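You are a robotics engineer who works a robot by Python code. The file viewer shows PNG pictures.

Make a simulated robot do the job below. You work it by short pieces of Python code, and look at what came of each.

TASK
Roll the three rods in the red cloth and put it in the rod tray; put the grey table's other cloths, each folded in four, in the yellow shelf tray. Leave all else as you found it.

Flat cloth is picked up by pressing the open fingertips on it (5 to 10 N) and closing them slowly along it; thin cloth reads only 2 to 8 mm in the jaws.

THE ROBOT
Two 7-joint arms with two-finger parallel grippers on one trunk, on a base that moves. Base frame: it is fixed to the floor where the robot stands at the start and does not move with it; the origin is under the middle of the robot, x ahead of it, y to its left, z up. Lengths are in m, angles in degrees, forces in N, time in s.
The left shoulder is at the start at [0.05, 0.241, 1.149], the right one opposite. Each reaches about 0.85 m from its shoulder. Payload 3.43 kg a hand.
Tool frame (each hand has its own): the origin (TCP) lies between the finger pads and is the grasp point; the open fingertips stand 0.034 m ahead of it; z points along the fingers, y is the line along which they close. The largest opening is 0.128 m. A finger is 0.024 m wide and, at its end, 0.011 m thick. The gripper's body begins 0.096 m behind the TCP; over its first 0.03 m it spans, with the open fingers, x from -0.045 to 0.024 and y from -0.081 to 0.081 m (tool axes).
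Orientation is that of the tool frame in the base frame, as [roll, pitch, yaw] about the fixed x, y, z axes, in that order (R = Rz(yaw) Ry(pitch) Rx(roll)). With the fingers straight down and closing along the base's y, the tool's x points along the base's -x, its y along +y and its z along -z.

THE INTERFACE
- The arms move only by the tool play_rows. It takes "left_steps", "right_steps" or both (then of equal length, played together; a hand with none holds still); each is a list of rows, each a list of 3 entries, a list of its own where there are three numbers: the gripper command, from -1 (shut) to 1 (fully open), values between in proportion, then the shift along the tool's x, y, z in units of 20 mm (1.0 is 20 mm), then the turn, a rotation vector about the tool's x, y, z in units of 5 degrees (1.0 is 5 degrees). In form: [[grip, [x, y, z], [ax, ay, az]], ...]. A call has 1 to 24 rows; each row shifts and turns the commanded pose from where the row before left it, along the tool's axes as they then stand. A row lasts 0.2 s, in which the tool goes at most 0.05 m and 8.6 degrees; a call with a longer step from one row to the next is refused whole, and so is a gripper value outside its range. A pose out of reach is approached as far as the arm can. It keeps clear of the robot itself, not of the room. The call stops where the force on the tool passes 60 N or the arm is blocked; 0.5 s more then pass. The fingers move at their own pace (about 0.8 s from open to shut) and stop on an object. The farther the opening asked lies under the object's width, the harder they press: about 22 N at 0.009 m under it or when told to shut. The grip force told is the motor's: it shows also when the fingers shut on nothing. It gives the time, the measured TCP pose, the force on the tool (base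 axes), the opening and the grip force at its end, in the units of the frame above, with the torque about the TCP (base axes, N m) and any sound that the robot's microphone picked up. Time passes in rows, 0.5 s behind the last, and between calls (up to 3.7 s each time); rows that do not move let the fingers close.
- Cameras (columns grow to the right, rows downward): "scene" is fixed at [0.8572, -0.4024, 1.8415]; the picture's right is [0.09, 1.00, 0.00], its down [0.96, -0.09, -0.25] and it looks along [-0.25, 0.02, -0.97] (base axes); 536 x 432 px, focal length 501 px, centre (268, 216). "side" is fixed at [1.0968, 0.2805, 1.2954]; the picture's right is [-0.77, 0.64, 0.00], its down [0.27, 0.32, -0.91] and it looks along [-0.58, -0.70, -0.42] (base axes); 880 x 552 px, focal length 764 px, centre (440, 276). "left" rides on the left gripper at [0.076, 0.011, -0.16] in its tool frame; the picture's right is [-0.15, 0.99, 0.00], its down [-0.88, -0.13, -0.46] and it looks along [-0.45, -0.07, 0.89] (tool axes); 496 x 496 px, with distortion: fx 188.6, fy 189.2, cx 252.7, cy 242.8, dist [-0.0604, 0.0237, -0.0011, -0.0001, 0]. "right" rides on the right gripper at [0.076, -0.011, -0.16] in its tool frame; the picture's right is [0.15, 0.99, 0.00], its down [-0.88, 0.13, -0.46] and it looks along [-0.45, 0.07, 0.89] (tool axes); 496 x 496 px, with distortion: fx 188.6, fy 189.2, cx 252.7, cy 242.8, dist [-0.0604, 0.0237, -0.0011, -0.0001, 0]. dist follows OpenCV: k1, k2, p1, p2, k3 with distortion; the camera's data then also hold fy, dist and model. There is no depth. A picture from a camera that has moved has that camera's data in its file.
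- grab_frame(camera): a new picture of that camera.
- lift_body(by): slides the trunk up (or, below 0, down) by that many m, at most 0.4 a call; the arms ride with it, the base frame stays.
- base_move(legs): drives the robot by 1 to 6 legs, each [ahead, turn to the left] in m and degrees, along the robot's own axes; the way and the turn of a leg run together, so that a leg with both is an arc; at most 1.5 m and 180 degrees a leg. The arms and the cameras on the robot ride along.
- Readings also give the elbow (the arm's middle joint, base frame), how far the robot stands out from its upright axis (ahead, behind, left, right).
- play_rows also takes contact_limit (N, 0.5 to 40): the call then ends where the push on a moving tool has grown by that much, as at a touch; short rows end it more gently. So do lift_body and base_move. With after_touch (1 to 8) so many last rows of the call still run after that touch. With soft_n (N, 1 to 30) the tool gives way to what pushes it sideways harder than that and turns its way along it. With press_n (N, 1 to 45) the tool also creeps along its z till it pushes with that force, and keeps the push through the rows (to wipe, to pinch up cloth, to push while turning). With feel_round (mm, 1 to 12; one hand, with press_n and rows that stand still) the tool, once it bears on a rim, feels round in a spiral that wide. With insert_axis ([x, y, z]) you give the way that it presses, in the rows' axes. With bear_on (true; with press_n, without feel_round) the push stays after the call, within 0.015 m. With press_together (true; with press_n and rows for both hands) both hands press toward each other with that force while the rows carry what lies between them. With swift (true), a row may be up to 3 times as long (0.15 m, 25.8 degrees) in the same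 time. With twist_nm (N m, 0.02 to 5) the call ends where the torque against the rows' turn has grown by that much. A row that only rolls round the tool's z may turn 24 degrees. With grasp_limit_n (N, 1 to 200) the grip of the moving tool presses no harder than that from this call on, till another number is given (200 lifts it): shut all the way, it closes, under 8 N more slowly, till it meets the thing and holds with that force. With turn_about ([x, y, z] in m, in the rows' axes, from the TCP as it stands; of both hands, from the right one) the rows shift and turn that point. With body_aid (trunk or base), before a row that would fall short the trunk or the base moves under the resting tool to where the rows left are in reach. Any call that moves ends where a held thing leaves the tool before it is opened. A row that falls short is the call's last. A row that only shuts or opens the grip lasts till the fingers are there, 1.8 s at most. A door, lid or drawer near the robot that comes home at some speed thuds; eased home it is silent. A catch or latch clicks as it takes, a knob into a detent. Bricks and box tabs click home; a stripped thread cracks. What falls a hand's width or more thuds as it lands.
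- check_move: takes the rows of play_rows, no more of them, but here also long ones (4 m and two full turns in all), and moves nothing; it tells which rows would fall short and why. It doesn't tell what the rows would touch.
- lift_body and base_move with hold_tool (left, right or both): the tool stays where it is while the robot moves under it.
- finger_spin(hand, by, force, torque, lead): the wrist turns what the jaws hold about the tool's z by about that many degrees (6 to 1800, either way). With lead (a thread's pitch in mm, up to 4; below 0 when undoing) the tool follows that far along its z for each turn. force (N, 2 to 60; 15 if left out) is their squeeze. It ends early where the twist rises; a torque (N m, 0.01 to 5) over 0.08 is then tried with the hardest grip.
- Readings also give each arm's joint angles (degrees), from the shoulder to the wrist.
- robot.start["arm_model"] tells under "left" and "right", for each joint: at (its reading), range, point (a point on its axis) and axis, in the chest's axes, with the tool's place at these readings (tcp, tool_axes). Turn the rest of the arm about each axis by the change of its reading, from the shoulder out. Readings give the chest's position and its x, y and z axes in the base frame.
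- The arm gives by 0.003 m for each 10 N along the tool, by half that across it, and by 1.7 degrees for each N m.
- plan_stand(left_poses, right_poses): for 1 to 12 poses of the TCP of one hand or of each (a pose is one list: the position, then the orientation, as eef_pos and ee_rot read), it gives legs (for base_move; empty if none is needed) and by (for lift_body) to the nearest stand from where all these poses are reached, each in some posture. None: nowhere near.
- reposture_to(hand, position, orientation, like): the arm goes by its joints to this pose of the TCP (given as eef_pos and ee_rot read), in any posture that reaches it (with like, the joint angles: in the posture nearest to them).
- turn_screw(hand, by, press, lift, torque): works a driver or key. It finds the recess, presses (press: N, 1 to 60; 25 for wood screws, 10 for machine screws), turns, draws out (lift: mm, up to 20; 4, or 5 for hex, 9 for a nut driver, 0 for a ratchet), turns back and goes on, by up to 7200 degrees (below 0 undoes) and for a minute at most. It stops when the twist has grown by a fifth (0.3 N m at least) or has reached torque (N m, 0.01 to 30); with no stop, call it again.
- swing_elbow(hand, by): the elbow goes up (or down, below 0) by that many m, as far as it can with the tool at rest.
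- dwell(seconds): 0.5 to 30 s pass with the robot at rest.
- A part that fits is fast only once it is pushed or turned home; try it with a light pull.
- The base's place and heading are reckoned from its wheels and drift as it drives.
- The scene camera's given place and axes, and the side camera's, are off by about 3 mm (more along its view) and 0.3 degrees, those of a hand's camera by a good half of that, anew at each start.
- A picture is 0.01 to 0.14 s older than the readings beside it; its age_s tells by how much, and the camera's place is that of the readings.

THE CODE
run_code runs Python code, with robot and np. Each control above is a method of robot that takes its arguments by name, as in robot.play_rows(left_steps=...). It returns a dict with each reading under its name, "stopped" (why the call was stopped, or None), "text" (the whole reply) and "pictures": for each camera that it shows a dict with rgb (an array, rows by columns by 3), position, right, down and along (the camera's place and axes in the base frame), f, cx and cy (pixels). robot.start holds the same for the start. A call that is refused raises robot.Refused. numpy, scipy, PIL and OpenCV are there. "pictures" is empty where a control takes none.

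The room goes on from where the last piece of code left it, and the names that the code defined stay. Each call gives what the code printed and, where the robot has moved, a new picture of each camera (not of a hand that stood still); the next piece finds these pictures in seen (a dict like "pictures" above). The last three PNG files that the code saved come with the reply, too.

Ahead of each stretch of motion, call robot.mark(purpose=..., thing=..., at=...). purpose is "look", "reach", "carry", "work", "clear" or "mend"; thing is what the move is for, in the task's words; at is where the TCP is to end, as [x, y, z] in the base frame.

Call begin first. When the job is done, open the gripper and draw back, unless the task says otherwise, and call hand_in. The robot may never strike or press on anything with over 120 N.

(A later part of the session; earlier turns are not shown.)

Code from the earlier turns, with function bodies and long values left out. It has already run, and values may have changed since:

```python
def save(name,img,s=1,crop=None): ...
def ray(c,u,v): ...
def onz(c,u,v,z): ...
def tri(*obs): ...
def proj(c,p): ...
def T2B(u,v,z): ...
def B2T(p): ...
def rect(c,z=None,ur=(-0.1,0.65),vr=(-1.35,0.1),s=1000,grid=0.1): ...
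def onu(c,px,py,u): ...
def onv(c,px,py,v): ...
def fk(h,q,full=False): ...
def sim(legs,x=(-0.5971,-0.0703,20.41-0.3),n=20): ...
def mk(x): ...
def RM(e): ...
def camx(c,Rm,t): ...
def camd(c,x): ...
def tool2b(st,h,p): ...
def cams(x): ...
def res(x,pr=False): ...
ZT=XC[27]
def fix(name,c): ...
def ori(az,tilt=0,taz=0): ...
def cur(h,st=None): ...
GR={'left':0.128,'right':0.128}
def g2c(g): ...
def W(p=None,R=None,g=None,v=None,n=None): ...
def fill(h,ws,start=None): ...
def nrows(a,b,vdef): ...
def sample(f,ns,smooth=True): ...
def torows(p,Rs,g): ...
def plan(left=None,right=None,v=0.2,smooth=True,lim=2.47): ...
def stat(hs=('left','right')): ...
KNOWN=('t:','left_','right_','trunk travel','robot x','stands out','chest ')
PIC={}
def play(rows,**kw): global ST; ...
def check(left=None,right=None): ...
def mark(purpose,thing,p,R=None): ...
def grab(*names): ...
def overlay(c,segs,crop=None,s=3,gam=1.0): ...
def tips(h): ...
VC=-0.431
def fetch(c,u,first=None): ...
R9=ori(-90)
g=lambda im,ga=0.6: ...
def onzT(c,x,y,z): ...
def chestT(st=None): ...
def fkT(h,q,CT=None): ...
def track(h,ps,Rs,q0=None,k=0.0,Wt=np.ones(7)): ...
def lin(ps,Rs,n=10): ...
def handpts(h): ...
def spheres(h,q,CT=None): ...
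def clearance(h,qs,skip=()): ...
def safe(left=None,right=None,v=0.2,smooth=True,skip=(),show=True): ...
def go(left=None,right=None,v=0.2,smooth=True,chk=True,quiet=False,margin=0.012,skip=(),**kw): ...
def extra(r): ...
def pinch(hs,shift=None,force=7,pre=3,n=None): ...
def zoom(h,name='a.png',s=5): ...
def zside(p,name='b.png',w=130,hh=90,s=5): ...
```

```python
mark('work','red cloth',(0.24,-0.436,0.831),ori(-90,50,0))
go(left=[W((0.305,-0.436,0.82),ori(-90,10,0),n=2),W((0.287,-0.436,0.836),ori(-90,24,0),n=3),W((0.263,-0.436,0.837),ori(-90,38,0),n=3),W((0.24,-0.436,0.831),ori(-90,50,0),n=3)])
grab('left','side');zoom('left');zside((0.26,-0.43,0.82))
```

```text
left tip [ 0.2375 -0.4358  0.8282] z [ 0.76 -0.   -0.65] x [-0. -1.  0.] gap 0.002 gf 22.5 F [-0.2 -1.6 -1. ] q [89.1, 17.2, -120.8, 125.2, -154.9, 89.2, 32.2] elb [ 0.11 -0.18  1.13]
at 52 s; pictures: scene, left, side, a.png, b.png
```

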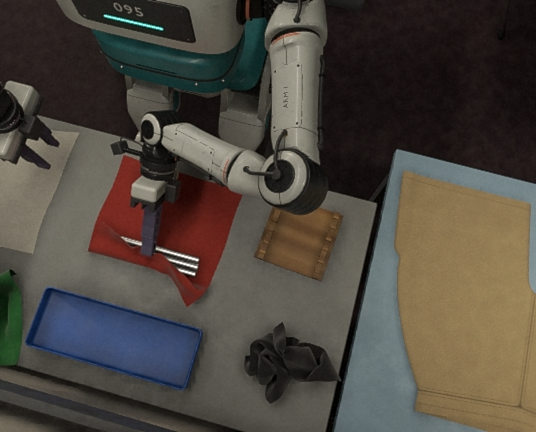

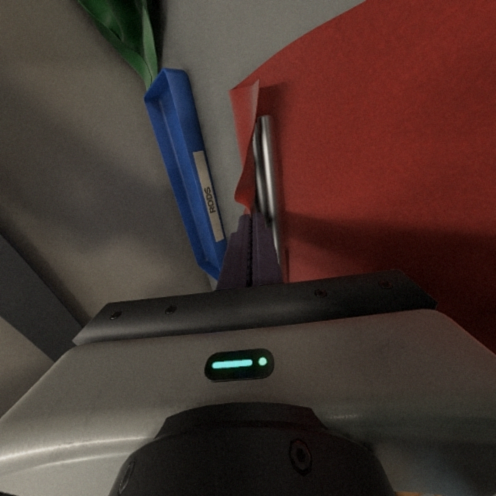

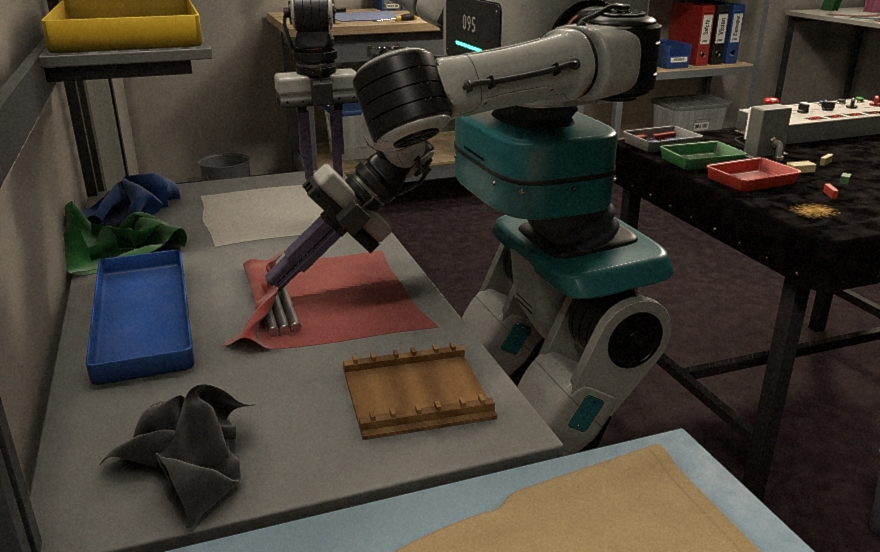

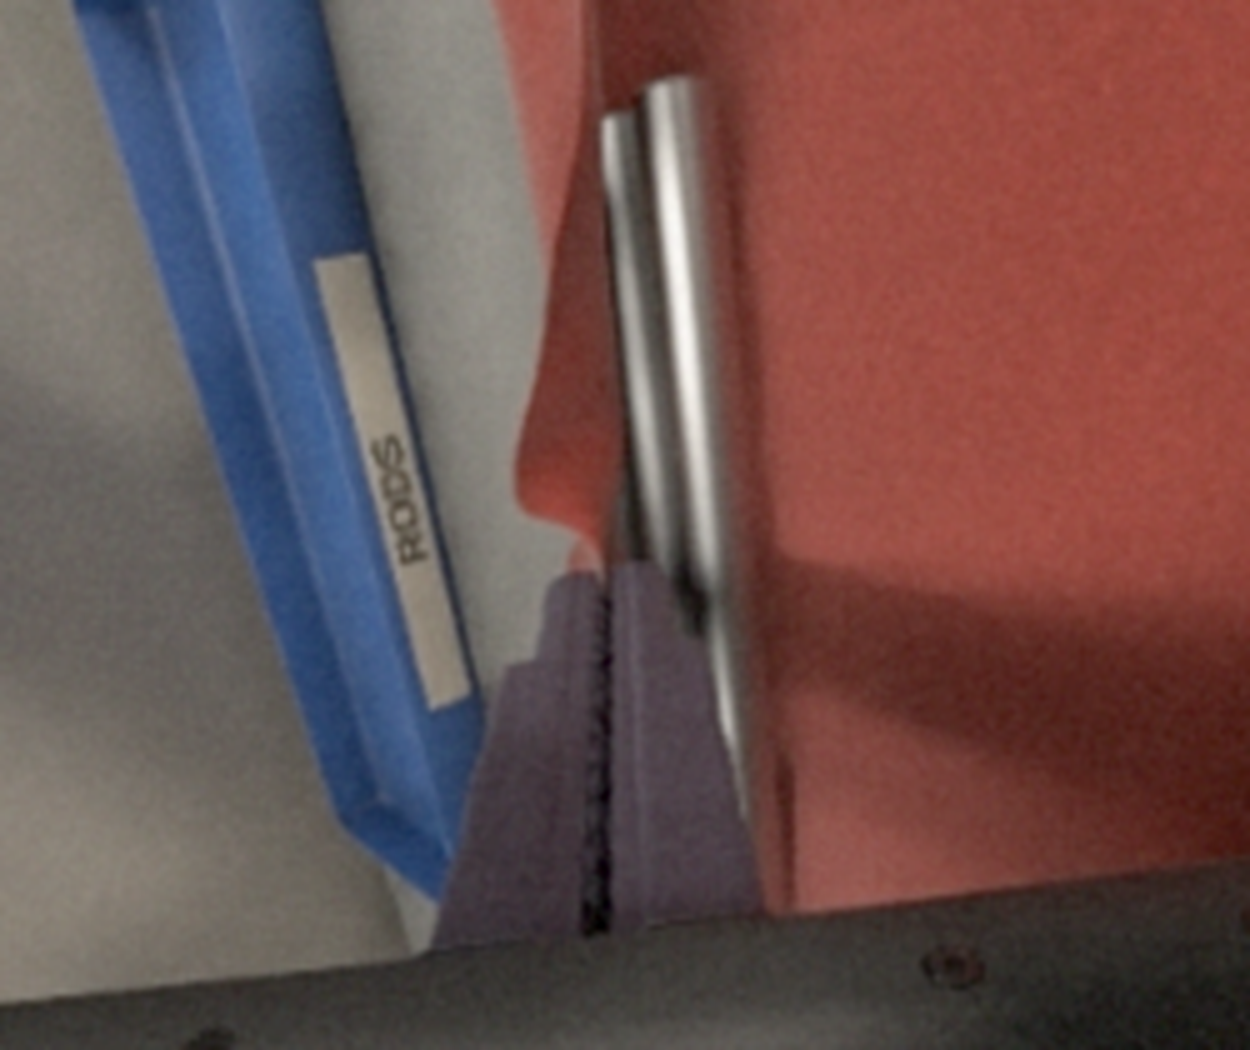

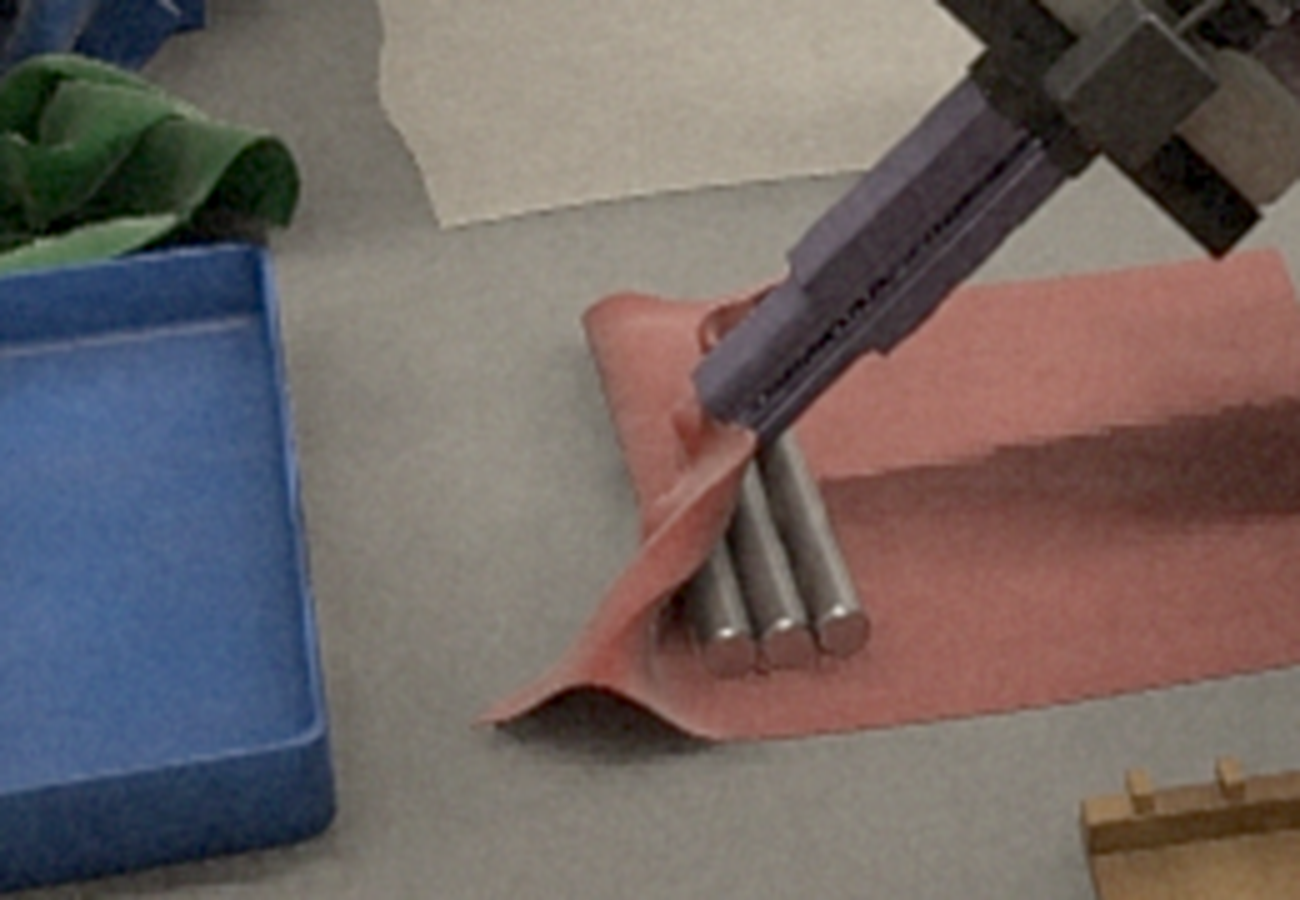

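```python
def top(name='a.png',ur=(-0.03,0.5),vr=(-0.7,-0.15),z=None,s=2000,cam='scene',gam=0.7,grid=0.05):
    im=rect(PIC[cam],z=z or ZT+0.004,ur=ur,vr=vr,s=s,grid=grid);save(name,np.clip((im/255.)**gam*255,0,255))
grab('scene');top('c.png')
mark('work','red cloth',(0.205,-0.436,0.832),ori(-90,48,0))
go(left=[W((0.222,-0.436,0.838),ori(-90,49,0),n=2),W((0.205,-0.436,0.834),ori(-90,48,0),n=2)])
grab('scene','side');top();zside((0.24,-0.43,0.82))
```

```text
left tip [ 0.2052 -0.4357  0.8338] z [ 0.74  0.01 -0.67] x [ 0.01 -1.   -0.  ] gap 0.002 gf 22.0 F [ 1.9  1.3 -1.8] q [88.3, 16.0, -119.4, 130.0, -152.7, 94.8, 34.4] elb [ 0.12 -0.18  1.13]
at 54 s; pictures: scene, left, side, c.png, a.png, b.png
```

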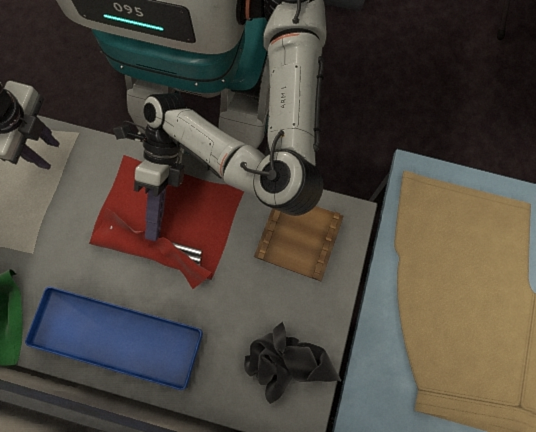

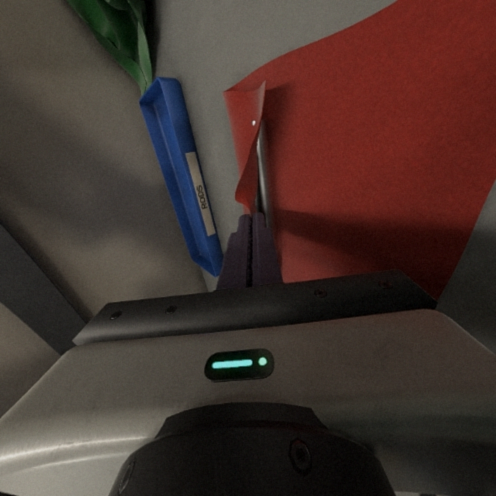

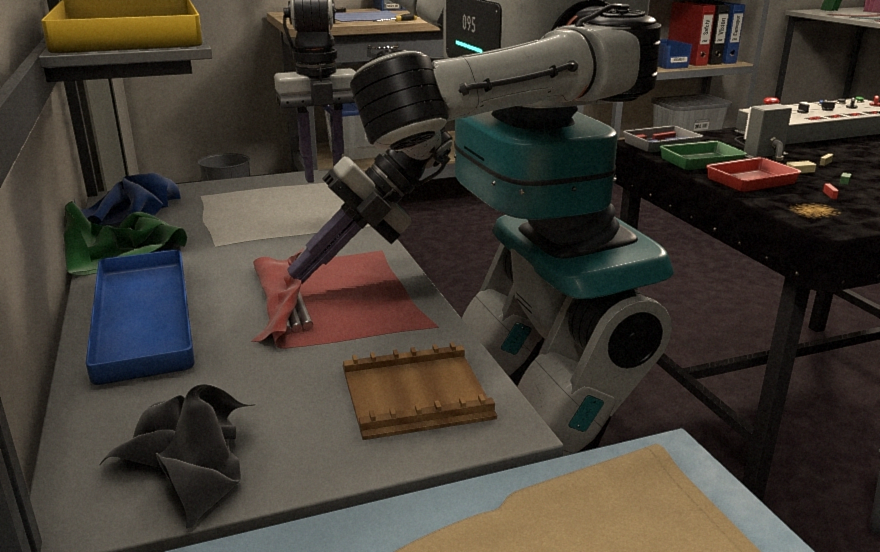

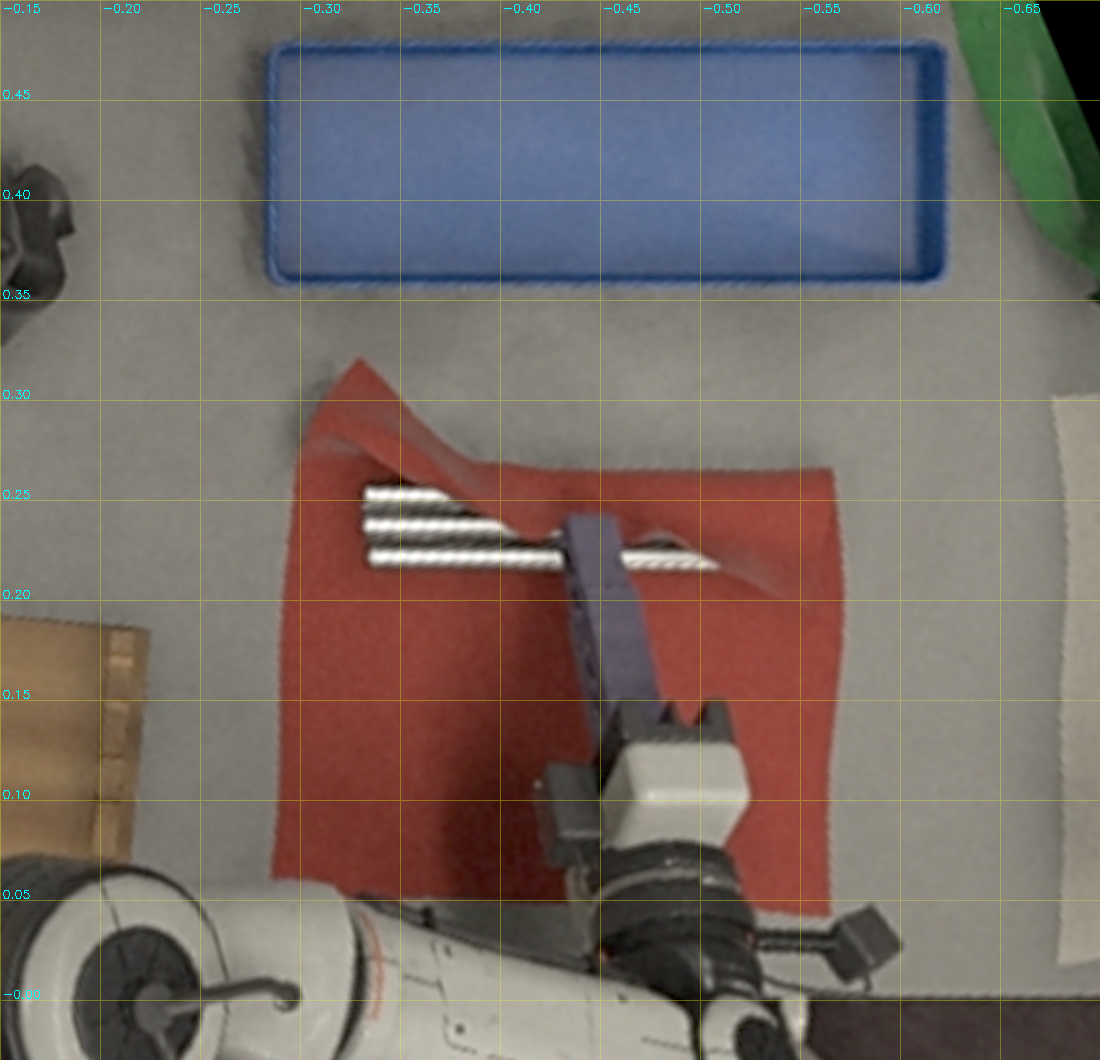

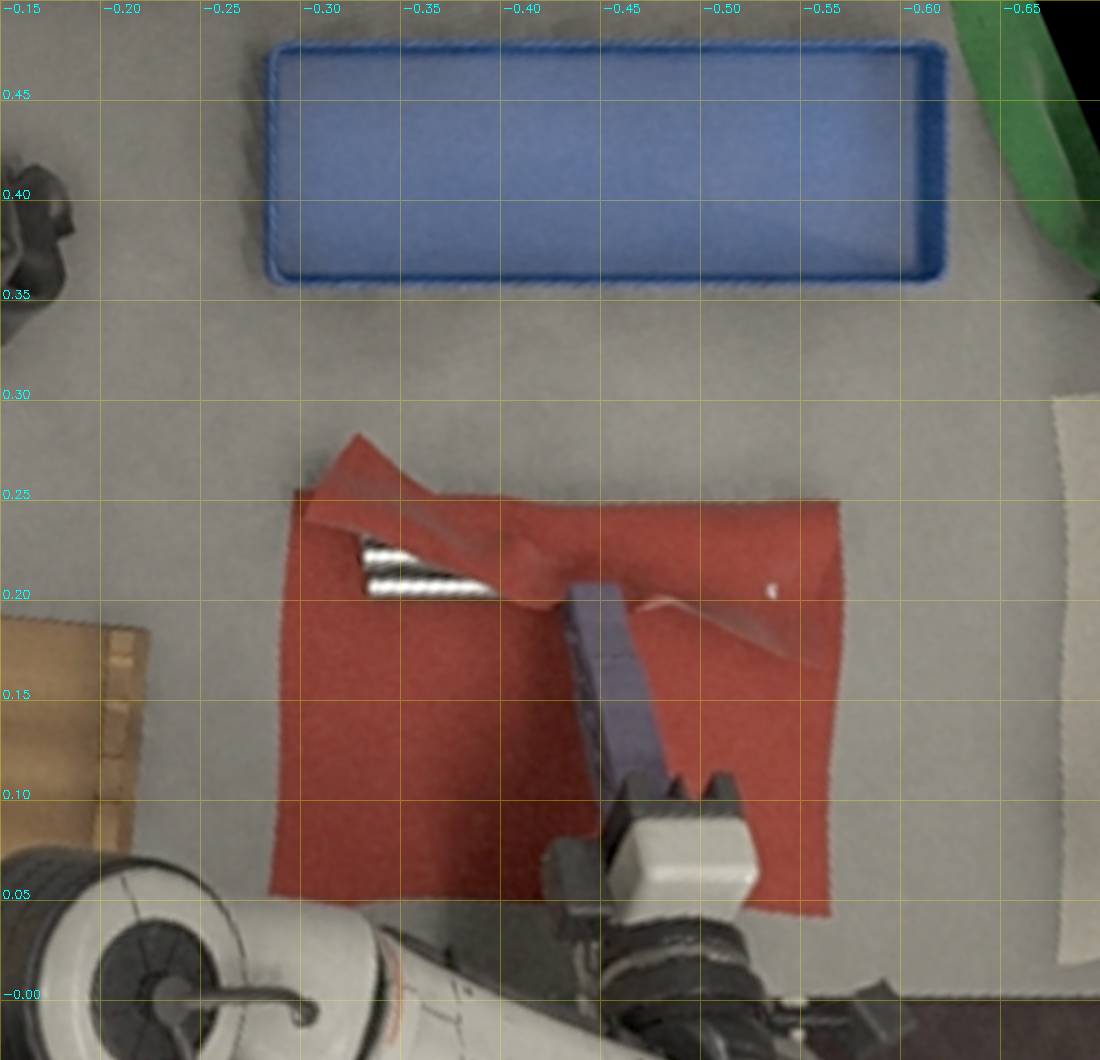

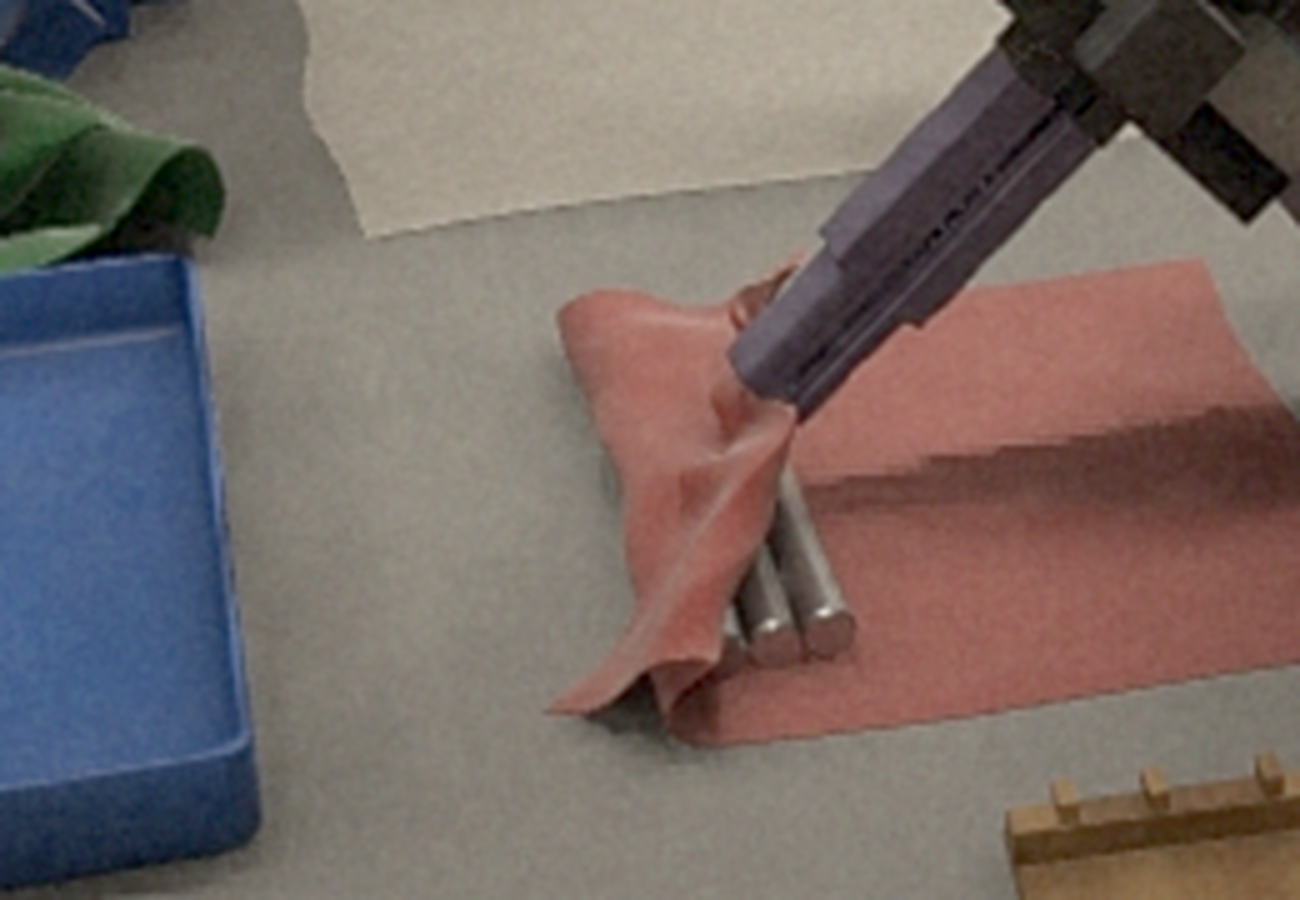

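```python
mark('clear','red cloth',(0.19,-0.38,0.88),ori(-90,20,0))
go(left=[W((0.203,-0.436,0.834),g=0.022,n=2),W((0.185,-0.436,0.838),ori(-90,44,0),n=2),W((0.175,-0.42,0.87),ori(-90,32,0),g=0.03),W((0.20,-0.36,0.885),ori(-90,10,0))])
grab('scene','side');top();zside((0.24,-0.43,0.82))
```

```text
left tip [ 0.2003 -0.3606  0.8853] z [ 0.17 -0.01 -0.99] x [-0.01 -1.    0.01] gap 0.03 gf 0.1 F [-1.1 -0.3 -1.6] q [99.5, 38.7, -100.5, 116.8, -95.0, 80.1, -12.6] elb [ 0.06 -0.07  1.19]
at 57 s; pictures: scene, left, side, a.png, b.png
```

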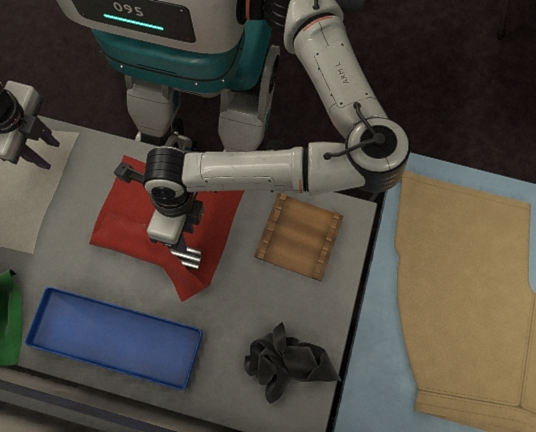

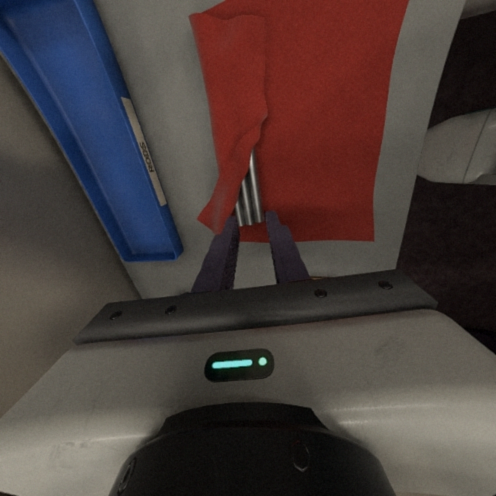

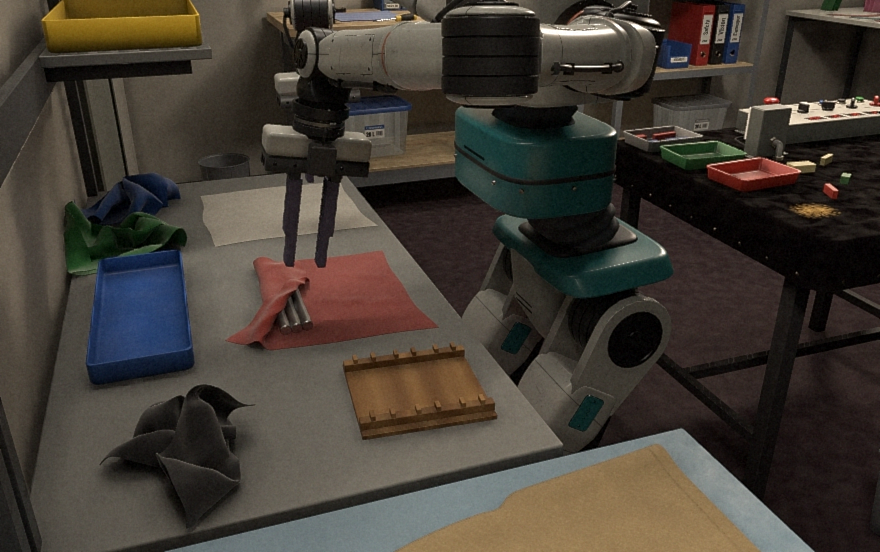

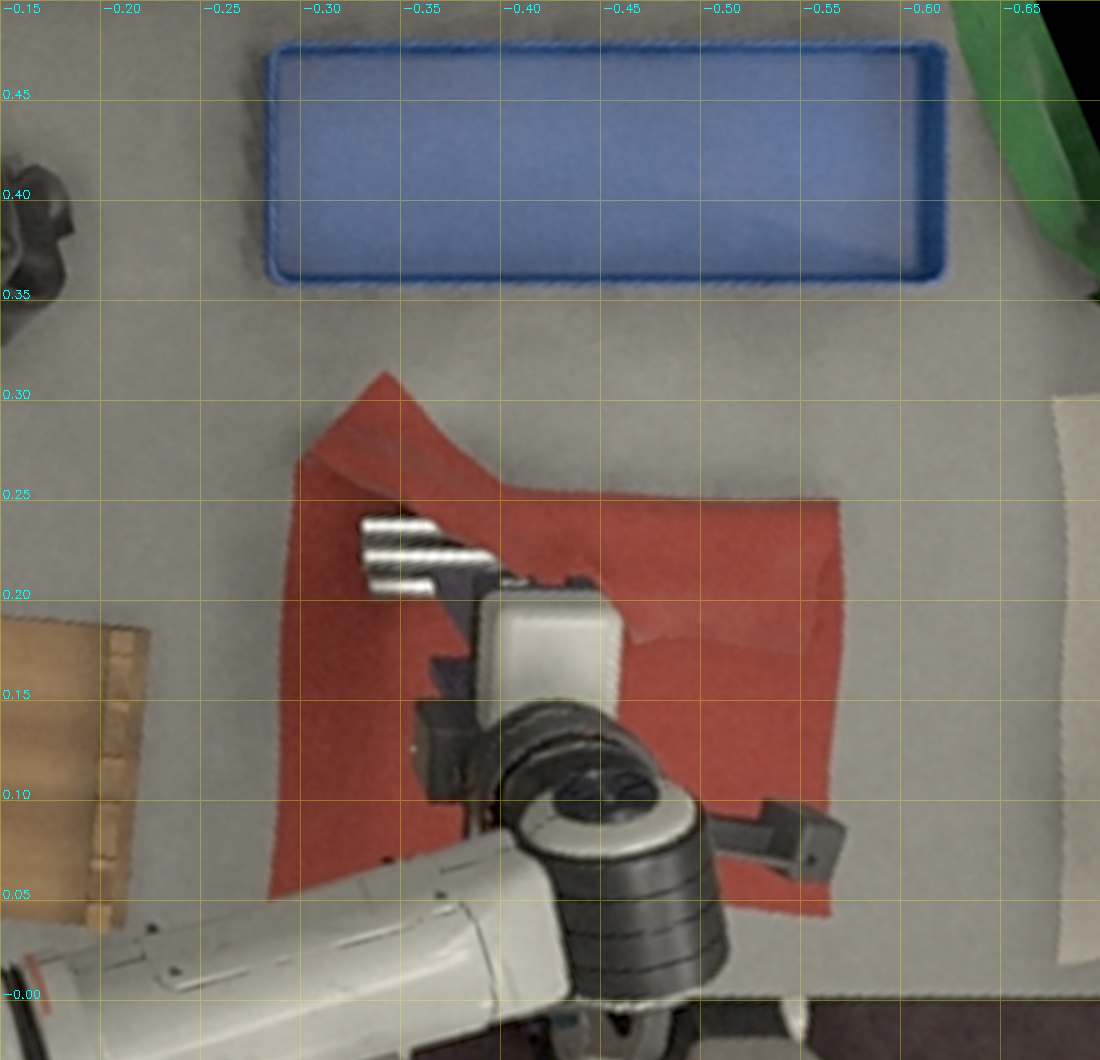

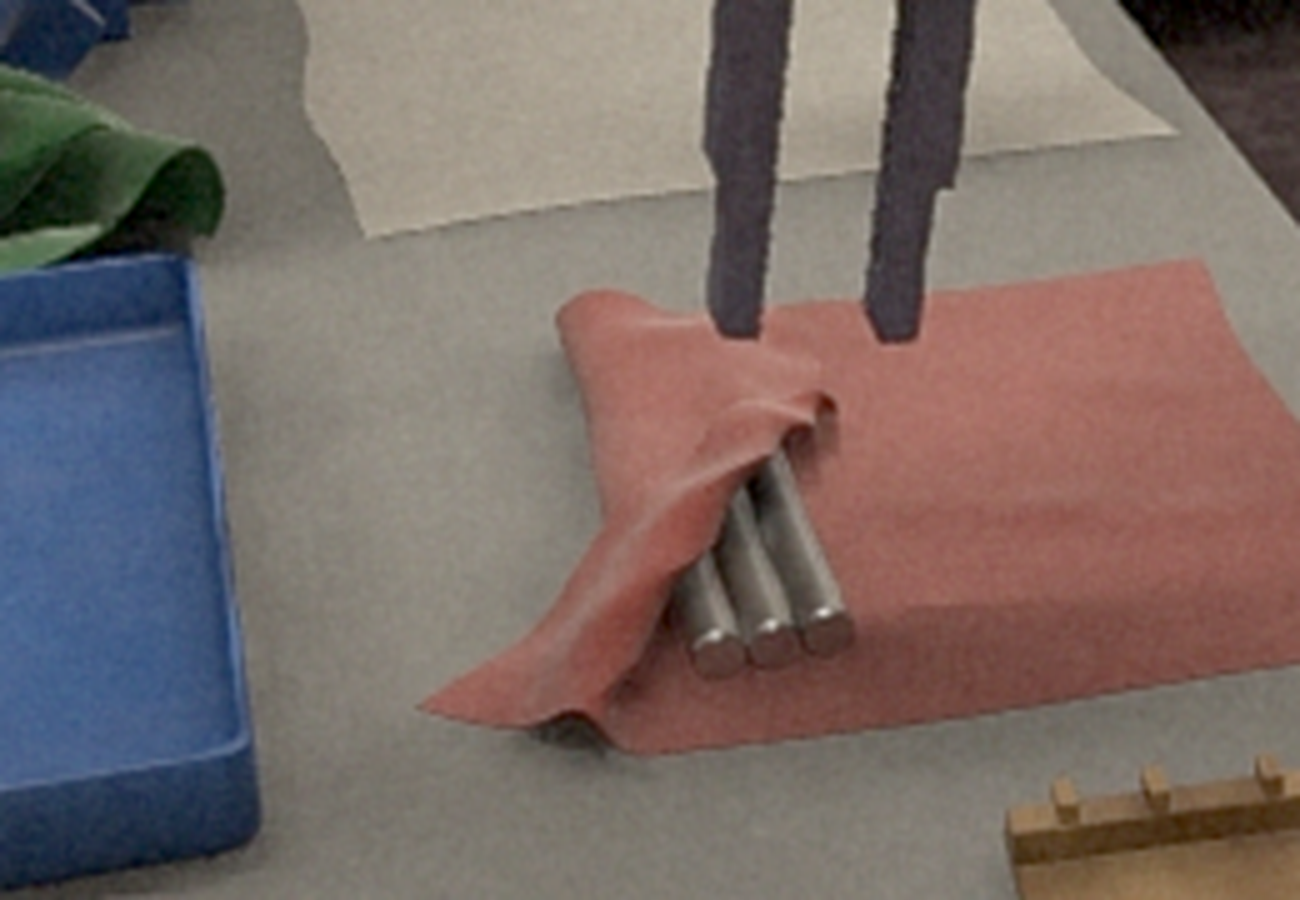

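```python
mark('mend','red cloth',(0.290,-0.341,0.80))
go(left=[W((0.28,-0.343,0.85),R9,g=0.028),W((0.290,-0.341,0.825),v=0.1),W((0.290,-0.341,0.803),v=0.06)],quiet=True)
pinch(['left'],{'left':(-0.005,0,0)})
grab('left','side');zoom('left');zside((0.26,-0.38,0.82))
```

```text
left tip [ 0.2862 -0.3409  0.8011] z [ 0.01  0.   -1.  ] x [-0. -1. -0.] gap 0.002 gf 22.4 F [0.1 3.  6.1] q [88.3, 29.0, -101.9, 82.8, -90.2, 77.1, -36.8] elb [ 0.09 -0.12  1.14]
at 61 s; pictures: scene, left, side, a.png, b.png
```

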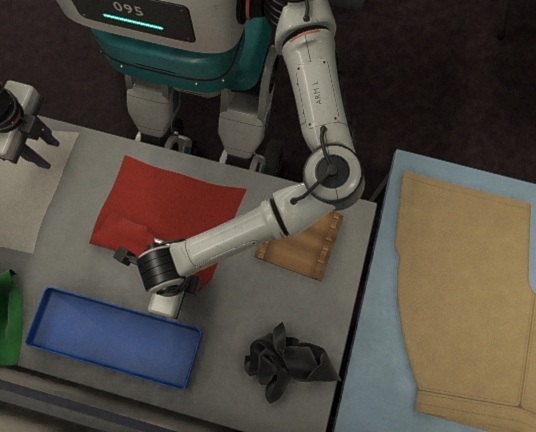

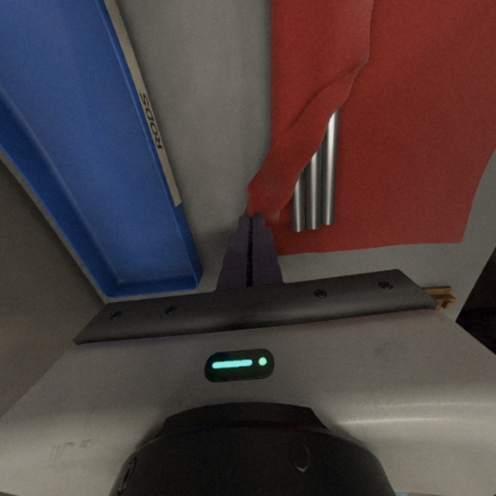

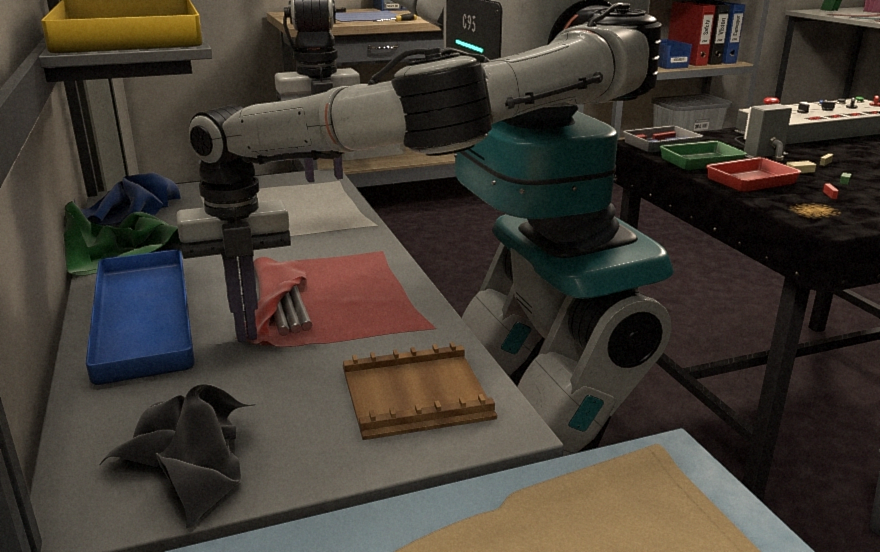

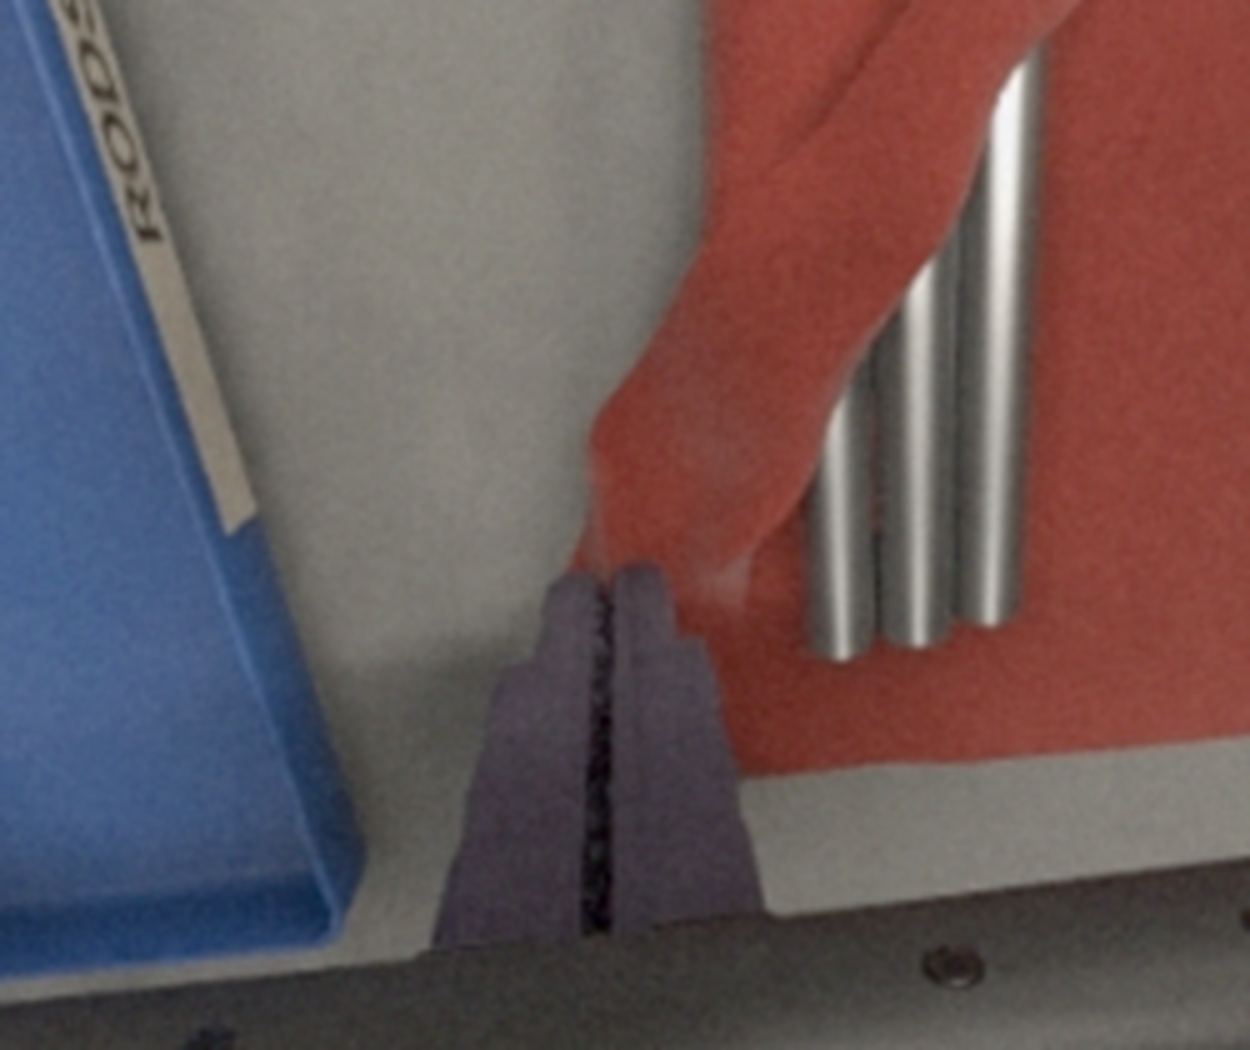

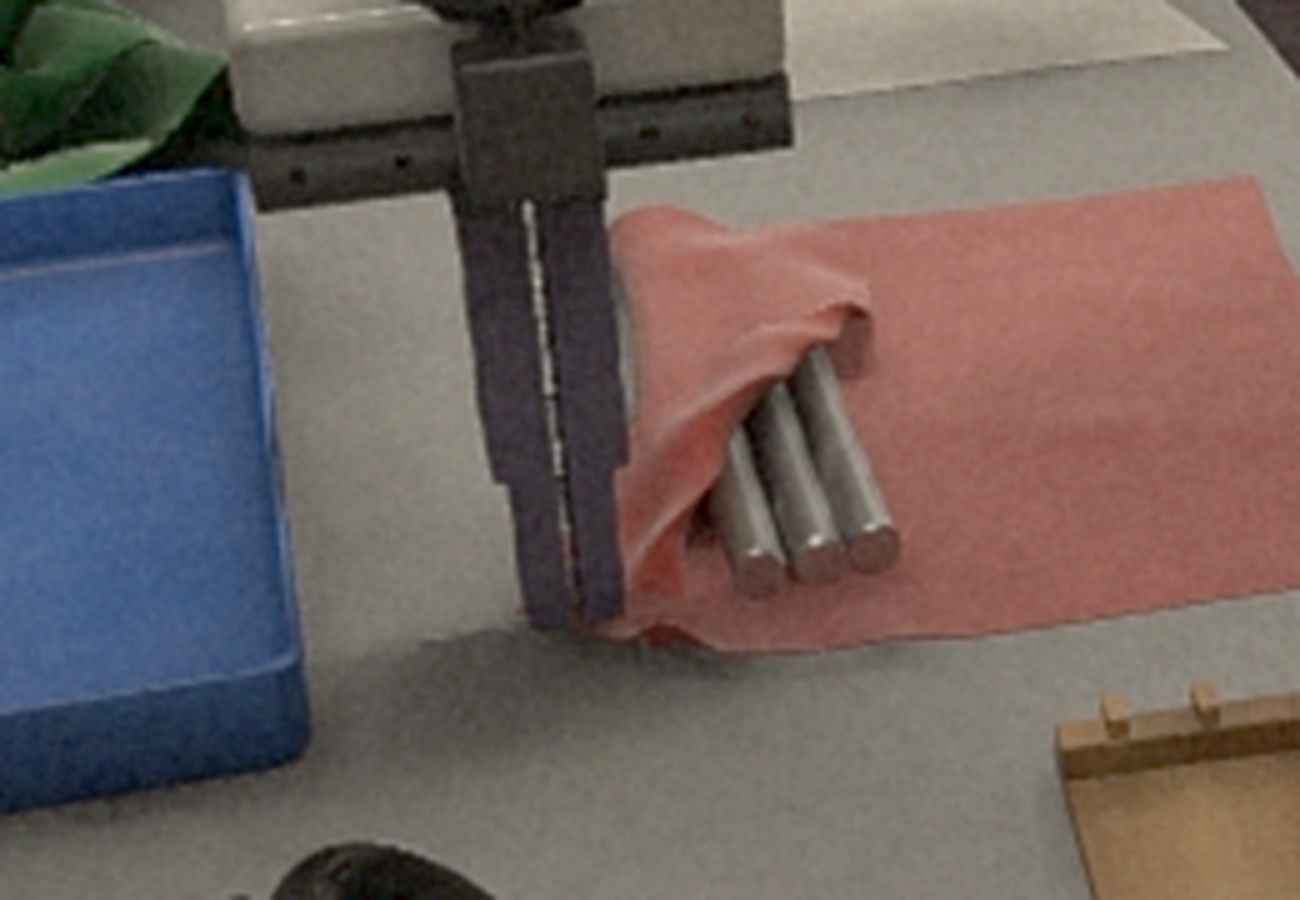

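```python
mark('mend','red cloth',(0.198,-0.312,0.828),ori(-90,42,0))
go(left=[W((0.28,-0.336,0.825),ori(-90,10,0),n=2),W((0.255,-0.325,0.846),ori(-90,22,0),n=3),W((0.222,-0.316,0.842),ori(-90,34,0),n=3),W((0.198,-0.312,0.828),ori(-90,42,0),n=3)])
grab('scene','side');top();zside((0.24,-0.38,0.82))
```

```text
left tip [ 0.1968 -0.3117  0.8245] z [ 0.66  0.   -0.75] x [-0. -1. -0.] gap 0.002 gf 22.1 F [-0.9 -0.  -0.8] q [83.6, 50.5, -116.4, 140.6, -159.8, 80.9, 13.7] elb [ 0.02 -0.03  1.12]
at 63 s; pictures: scene, left, side, a.png, b.png
```

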